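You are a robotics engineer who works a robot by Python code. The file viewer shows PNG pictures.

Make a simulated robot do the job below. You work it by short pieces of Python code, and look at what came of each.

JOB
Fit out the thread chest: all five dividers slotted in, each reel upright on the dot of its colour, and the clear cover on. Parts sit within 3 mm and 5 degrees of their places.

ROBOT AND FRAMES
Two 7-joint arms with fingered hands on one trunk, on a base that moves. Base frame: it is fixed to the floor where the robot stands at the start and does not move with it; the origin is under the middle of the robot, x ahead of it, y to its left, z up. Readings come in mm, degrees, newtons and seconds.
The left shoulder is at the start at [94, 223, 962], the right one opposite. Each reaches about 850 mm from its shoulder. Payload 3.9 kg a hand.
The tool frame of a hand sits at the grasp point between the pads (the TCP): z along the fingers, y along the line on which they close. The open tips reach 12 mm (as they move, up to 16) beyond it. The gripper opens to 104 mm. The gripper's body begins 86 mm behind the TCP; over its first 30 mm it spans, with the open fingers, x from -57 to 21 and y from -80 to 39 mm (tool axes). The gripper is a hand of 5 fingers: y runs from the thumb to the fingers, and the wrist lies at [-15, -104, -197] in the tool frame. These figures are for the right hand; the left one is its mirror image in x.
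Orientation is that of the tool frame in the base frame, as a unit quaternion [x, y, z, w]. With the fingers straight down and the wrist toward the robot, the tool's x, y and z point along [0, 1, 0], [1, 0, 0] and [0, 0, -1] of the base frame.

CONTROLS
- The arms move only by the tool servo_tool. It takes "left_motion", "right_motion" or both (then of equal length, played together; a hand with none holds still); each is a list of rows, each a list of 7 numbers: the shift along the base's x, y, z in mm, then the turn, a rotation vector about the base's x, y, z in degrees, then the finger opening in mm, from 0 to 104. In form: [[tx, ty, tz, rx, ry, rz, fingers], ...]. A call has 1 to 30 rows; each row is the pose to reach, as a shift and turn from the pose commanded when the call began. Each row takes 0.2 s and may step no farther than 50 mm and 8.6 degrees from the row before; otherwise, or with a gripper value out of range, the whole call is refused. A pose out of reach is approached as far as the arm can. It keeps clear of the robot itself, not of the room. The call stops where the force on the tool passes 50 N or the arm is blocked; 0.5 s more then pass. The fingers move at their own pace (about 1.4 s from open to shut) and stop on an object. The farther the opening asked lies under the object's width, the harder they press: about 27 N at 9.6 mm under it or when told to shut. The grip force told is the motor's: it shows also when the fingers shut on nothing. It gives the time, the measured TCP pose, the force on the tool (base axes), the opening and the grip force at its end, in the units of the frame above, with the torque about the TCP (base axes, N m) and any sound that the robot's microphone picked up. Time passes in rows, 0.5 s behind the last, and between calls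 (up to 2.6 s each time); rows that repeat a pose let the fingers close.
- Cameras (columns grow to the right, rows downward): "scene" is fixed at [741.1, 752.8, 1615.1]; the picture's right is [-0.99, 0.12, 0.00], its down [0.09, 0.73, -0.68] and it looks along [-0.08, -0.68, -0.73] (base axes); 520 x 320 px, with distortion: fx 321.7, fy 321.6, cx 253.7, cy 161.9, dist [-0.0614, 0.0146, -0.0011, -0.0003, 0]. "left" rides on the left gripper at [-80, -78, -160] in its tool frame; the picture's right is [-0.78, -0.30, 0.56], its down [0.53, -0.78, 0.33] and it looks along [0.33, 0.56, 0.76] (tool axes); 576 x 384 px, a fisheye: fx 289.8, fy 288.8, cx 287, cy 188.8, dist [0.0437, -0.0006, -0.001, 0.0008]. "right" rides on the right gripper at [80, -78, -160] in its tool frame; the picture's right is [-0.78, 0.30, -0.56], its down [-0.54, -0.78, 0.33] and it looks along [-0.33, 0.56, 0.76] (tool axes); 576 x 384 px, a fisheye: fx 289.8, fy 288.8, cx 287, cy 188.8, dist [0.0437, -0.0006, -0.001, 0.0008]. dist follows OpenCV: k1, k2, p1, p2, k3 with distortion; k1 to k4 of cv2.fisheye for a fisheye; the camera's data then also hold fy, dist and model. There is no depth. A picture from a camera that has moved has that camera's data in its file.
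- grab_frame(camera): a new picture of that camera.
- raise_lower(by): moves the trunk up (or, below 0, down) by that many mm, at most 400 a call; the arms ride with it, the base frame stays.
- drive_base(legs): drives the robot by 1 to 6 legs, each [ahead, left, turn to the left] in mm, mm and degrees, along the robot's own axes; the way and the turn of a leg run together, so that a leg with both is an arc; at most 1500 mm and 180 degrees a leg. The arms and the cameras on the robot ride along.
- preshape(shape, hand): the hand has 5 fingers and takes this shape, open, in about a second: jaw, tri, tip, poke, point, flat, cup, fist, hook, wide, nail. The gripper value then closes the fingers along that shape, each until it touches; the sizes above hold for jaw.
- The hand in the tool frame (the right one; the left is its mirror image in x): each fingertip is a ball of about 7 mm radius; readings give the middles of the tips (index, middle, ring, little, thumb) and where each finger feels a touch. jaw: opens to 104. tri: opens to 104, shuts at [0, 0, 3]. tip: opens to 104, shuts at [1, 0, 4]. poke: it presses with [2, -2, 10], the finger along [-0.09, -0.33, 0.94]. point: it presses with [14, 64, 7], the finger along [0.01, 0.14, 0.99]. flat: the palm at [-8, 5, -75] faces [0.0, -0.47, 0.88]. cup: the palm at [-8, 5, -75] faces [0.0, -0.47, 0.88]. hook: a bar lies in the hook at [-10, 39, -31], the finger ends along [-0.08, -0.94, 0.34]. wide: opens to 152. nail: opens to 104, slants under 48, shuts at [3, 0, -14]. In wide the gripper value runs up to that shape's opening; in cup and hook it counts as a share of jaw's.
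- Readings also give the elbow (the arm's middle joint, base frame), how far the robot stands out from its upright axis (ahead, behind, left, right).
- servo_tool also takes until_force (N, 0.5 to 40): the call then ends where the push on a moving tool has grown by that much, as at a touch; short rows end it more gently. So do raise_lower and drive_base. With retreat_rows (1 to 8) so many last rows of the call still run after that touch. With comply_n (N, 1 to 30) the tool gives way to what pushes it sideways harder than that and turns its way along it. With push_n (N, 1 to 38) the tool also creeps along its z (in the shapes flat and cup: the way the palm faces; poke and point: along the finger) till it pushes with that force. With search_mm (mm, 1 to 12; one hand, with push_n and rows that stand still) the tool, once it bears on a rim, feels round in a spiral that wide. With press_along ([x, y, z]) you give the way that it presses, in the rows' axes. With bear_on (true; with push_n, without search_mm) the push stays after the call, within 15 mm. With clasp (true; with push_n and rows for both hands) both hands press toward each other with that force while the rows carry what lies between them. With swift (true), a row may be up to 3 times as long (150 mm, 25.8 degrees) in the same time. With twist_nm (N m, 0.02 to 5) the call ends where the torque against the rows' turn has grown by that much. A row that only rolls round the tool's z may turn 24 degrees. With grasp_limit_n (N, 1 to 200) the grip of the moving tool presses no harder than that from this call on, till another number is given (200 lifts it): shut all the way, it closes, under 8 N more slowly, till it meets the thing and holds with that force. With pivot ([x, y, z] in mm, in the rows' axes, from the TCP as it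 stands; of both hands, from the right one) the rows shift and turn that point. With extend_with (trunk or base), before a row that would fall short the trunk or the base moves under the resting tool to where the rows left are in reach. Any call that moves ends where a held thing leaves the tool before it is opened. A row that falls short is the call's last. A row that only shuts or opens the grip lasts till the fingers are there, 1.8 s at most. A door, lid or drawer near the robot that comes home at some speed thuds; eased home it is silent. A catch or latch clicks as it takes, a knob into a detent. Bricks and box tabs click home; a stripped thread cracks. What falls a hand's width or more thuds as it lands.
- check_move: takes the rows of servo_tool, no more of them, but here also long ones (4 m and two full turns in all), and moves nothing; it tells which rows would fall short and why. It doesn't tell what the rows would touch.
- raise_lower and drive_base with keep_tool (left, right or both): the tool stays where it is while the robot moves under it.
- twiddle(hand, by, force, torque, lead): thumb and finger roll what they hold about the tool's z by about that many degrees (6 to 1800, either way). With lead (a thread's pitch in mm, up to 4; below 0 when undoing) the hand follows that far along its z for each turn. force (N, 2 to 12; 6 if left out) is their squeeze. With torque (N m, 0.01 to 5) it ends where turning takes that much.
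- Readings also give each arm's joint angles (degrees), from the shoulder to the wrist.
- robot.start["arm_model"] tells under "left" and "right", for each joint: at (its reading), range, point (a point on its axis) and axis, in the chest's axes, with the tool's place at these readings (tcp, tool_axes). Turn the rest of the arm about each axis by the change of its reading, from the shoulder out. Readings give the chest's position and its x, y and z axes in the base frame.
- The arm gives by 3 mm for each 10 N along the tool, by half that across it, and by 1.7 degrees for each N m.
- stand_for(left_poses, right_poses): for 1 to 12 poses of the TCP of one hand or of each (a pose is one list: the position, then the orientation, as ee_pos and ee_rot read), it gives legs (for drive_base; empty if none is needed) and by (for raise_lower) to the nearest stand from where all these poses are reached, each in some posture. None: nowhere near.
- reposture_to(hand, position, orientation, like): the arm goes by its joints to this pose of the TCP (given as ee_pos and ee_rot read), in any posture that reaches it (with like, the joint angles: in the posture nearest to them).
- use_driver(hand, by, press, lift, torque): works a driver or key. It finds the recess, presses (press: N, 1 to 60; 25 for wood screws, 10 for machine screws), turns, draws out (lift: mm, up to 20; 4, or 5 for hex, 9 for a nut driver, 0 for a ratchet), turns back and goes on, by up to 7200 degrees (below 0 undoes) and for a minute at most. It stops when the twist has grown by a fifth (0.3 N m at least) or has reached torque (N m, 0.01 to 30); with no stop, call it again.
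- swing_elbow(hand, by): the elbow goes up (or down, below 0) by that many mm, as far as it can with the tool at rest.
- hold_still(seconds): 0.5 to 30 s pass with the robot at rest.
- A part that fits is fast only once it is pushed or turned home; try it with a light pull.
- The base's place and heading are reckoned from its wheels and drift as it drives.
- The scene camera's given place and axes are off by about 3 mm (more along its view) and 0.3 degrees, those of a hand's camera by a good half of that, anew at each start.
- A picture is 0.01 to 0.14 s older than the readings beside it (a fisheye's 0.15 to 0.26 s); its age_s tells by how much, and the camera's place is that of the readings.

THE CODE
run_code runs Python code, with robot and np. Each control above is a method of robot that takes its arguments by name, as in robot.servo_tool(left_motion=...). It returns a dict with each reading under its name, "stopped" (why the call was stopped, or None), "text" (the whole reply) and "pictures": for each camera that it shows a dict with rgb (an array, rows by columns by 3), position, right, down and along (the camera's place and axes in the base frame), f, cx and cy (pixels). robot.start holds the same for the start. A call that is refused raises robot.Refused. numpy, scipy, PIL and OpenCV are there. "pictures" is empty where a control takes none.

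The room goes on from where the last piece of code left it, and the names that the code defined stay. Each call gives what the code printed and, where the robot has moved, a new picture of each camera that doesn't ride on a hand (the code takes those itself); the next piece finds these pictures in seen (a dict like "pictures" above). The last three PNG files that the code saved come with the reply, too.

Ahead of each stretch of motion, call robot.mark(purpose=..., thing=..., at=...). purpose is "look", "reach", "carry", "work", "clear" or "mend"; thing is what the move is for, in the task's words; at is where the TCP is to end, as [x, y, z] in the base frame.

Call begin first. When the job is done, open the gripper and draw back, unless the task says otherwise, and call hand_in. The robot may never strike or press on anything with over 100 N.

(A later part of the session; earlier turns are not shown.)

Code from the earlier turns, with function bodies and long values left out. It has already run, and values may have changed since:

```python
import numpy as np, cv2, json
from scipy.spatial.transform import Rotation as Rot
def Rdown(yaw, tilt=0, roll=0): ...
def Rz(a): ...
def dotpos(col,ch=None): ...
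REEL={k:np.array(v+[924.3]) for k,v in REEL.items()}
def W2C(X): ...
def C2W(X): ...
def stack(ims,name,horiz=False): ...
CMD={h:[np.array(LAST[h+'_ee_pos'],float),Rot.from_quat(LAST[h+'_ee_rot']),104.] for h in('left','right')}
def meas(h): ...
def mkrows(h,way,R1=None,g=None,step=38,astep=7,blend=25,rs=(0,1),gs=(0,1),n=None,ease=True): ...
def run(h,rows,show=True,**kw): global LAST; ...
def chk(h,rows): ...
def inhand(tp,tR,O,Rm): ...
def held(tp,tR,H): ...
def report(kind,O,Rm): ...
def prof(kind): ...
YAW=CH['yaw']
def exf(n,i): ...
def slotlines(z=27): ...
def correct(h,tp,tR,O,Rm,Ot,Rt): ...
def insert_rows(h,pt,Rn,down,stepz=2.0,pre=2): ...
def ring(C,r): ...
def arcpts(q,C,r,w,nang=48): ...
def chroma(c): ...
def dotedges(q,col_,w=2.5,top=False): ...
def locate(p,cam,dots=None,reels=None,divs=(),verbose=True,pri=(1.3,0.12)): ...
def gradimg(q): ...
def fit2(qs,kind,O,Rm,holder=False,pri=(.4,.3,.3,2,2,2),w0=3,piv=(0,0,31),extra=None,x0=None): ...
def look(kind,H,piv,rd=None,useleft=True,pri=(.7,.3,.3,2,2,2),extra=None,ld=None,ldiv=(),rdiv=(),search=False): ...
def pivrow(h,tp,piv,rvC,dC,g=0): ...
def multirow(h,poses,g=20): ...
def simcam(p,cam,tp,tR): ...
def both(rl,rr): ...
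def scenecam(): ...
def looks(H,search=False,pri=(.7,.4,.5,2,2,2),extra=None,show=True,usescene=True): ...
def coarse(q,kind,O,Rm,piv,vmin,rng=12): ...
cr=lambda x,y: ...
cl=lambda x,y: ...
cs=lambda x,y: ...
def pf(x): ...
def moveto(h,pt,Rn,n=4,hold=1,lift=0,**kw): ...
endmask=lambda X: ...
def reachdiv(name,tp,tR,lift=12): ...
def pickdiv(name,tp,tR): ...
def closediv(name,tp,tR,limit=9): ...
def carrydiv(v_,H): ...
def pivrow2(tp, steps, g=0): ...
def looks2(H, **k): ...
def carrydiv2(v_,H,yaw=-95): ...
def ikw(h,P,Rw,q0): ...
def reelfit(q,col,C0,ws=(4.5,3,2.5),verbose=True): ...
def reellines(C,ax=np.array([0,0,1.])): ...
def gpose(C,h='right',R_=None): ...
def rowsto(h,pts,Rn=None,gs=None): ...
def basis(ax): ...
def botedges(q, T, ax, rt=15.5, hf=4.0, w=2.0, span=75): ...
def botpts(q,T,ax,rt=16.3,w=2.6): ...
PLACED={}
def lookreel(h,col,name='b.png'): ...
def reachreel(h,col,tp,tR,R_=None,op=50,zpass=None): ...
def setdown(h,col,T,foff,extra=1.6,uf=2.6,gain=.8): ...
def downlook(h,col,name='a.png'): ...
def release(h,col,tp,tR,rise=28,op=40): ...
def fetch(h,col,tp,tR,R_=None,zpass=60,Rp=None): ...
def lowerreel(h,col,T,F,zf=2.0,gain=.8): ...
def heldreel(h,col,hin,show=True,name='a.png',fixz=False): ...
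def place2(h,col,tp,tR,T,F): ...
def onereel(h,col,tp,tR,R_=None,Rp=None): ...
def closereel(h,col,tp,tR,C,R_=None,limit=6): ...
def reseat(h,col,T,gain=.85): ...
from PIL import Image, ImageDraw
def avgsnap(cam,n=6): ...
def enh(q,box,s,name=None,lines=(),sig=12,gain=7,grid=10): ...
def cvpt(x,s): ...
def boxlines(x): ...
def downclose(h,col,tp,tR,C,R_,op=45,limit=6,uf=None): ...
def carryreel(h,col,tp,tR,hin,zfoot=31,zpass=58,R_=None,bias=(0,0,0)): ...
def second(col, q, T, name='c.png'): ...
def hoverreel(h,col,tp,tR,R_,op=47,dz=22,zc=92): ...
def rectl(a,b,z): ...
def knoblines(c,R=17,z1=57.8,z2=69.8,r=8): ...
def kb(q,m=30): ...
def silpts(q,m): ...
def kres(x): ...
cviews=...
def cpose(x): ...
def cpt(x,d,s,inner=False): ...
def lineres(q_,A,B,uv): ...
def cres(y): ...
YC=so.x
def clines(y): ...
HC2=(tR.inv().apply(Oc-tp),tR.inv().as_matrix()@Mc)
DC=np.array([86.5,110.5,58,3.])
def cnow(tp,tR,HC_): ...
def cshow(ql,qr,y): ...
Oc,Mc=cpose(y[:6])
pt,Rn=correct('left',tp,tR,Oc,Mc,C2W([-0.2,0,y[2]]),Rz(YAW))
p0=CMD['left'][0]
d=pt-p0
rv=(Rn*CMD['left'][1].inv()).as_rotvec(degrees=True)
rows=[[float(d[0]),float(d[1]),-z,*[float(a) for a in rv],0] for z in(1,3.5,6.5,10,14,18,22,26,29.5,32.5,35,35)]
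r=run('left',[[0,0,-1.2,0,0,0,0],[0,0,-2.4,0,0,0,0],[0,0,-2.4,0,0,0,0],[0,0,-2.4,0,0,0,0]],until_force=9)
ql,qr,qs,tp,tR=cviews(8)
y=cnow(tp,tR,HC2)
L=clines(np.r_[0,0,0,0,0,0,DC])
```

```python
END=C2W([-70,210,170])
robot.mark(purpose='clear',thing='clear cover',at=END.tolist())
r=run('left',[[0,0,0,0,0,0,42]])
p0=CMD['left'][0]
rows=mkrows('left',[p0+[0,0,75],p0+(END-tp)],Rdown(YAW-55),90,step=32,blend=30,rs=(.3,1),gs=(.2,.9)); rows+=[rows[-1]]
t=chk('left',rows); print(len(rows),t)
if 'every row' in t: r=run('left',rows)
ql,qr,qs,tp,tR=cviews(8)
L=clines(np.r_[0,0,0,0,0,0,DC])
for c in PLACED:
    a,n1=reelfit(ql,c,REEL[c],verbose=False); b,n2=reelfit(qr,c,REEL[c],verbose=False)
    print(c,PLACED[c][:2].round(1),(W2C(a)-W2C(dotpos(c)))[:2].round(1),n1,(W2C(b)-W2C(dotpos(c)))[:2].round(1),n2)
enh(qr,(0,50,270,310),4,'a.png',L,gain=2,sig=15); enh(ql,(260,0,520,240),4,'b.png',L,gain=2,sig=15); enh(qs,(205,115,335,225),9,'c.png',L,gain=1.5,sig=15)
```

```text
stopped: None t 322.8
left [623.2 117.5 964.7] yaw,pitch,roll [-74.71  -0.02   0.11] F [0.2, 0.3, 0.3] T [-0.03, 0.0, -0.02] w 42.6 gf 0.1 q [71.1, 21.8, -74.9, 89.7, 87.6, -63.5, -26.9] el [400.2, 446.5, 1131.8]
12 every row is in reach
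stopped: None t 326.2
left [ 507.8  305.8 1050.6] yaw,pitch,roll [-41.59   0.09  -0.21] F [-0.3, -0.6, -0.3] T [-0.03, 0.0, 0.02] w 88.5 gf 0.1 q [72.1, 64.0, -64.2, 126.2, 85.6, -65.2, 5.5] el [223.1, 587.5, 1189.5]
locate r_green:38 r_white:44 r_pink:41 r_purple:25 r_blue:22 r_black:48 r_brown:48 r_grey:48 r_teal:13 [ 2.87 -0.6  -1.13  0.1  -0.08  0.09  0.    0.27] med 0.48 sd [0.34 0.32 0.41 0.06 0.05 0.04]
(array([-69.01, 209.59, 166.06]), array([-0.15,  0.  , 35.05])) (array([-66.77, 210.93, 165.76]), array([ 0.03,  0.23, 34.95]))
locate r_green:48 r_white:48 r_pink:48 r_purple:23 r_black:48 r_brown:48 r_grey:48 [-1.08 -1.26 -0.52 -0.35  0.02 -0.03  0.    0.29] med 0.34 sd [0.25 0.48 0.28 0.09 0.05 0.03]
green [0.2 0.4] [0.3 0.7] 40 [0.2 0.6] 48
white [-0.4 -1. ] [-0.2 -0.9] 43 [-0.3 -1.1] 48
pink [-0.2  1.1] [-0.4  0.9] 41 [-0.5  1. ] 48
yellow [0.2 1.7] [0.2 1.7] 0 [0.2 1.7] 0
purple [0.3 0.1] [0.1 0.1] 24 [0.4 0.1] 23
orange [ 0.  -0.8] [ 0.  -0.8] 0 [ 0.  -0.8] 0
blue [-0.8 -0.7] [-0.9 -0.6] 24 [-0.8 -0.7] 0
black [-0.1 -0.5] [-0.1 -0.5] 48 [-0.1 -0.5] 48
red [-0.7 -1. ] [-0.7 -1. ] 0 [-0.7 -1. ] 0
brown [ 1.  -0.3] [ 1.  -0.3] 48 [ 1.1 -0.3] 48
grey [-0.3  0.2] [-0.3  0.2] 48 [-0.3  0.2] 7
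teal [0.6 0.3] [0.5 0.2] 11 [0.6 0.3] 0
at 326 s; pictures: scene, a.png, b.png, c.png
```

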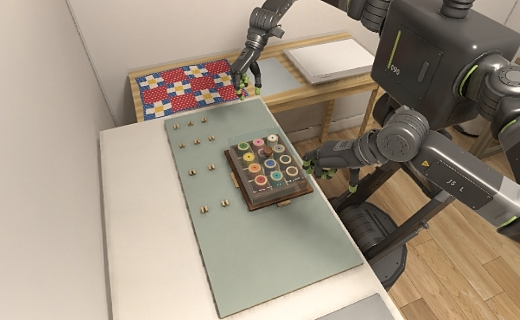

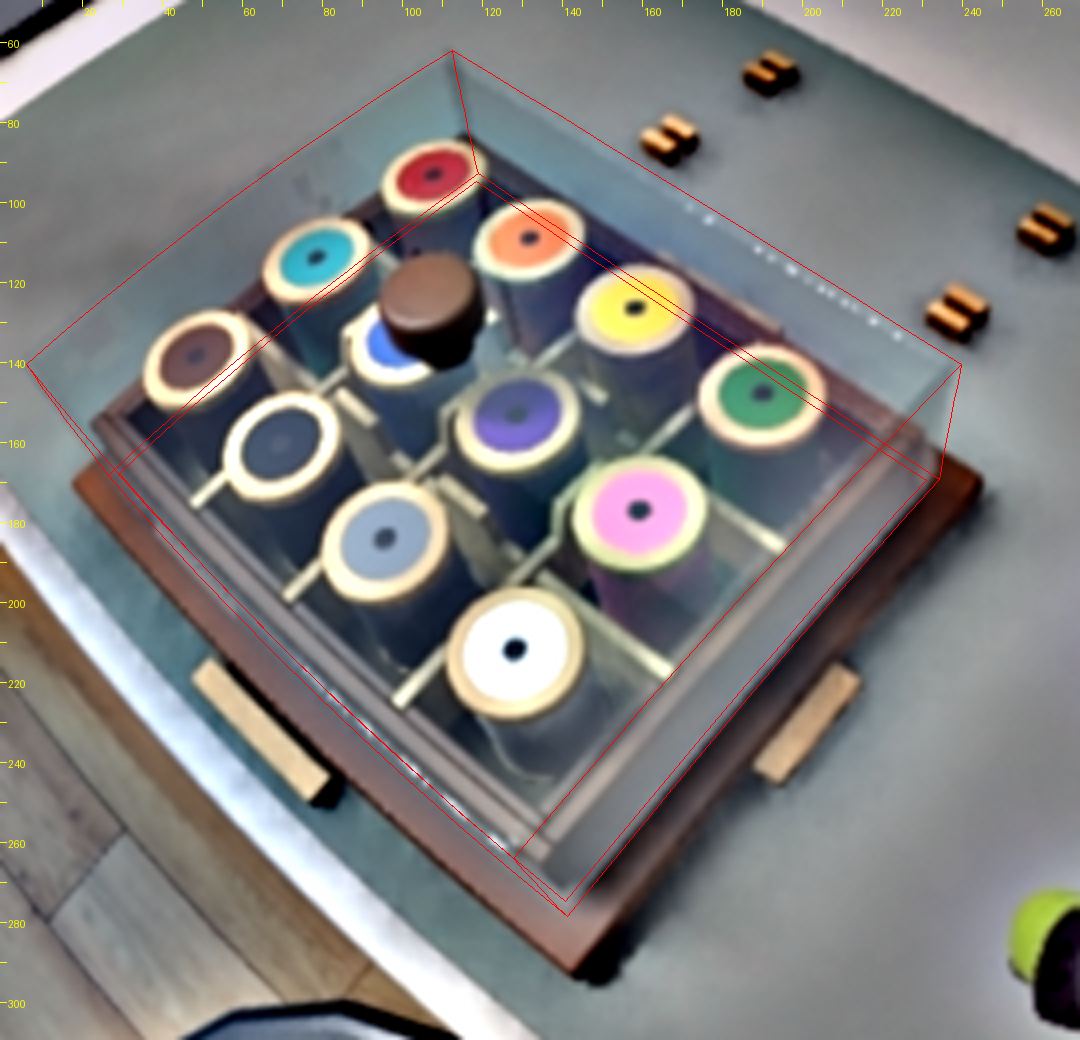

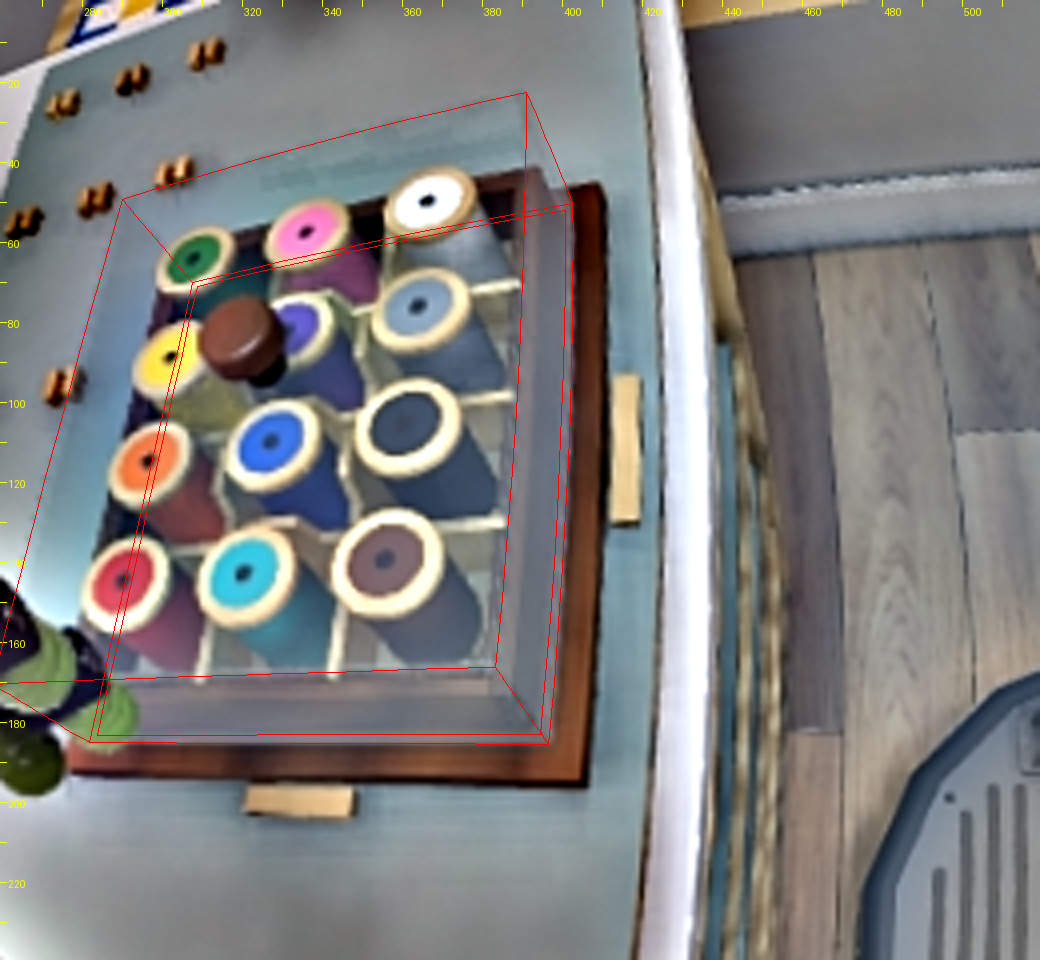

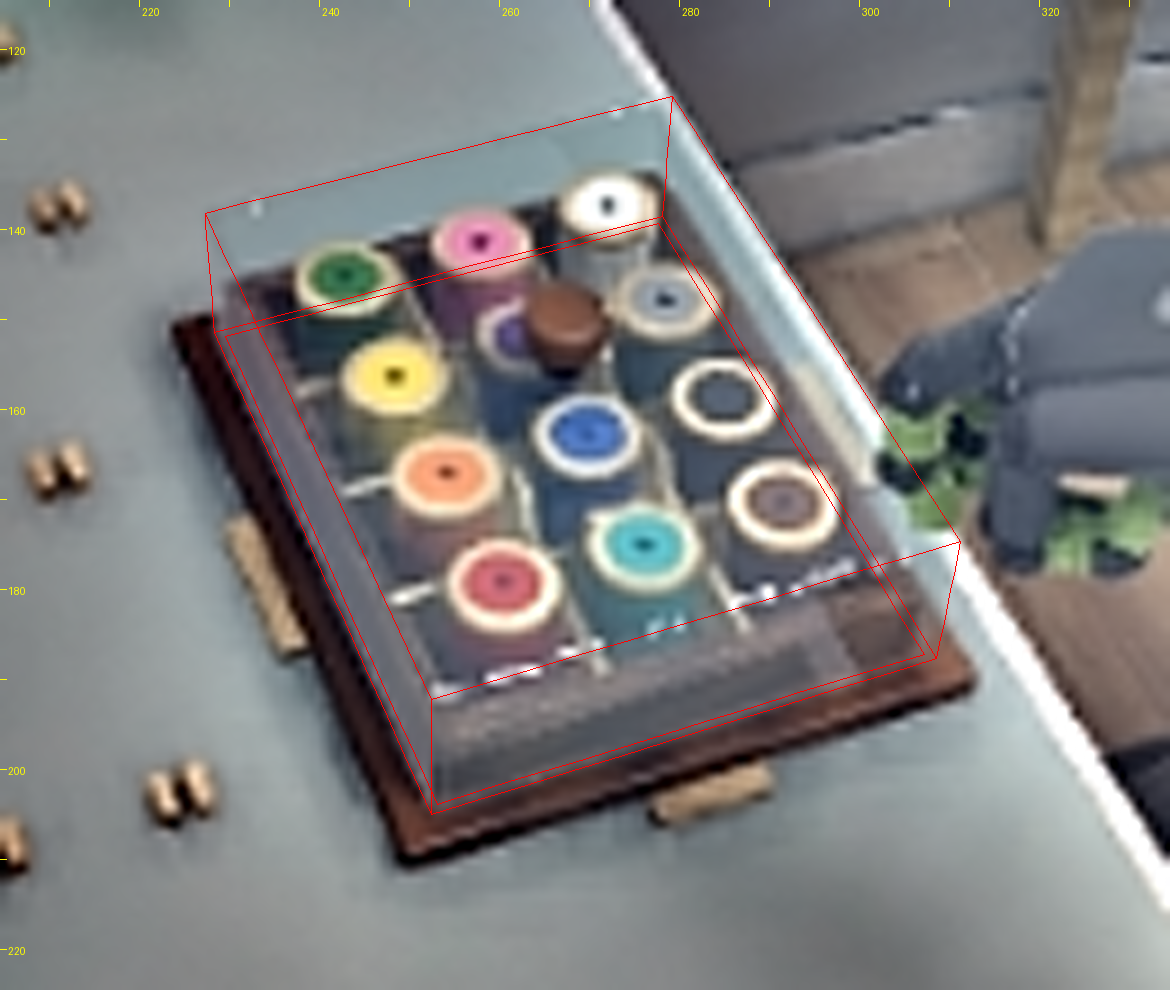

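Request:
hand_in()

```text
Handed in.
```

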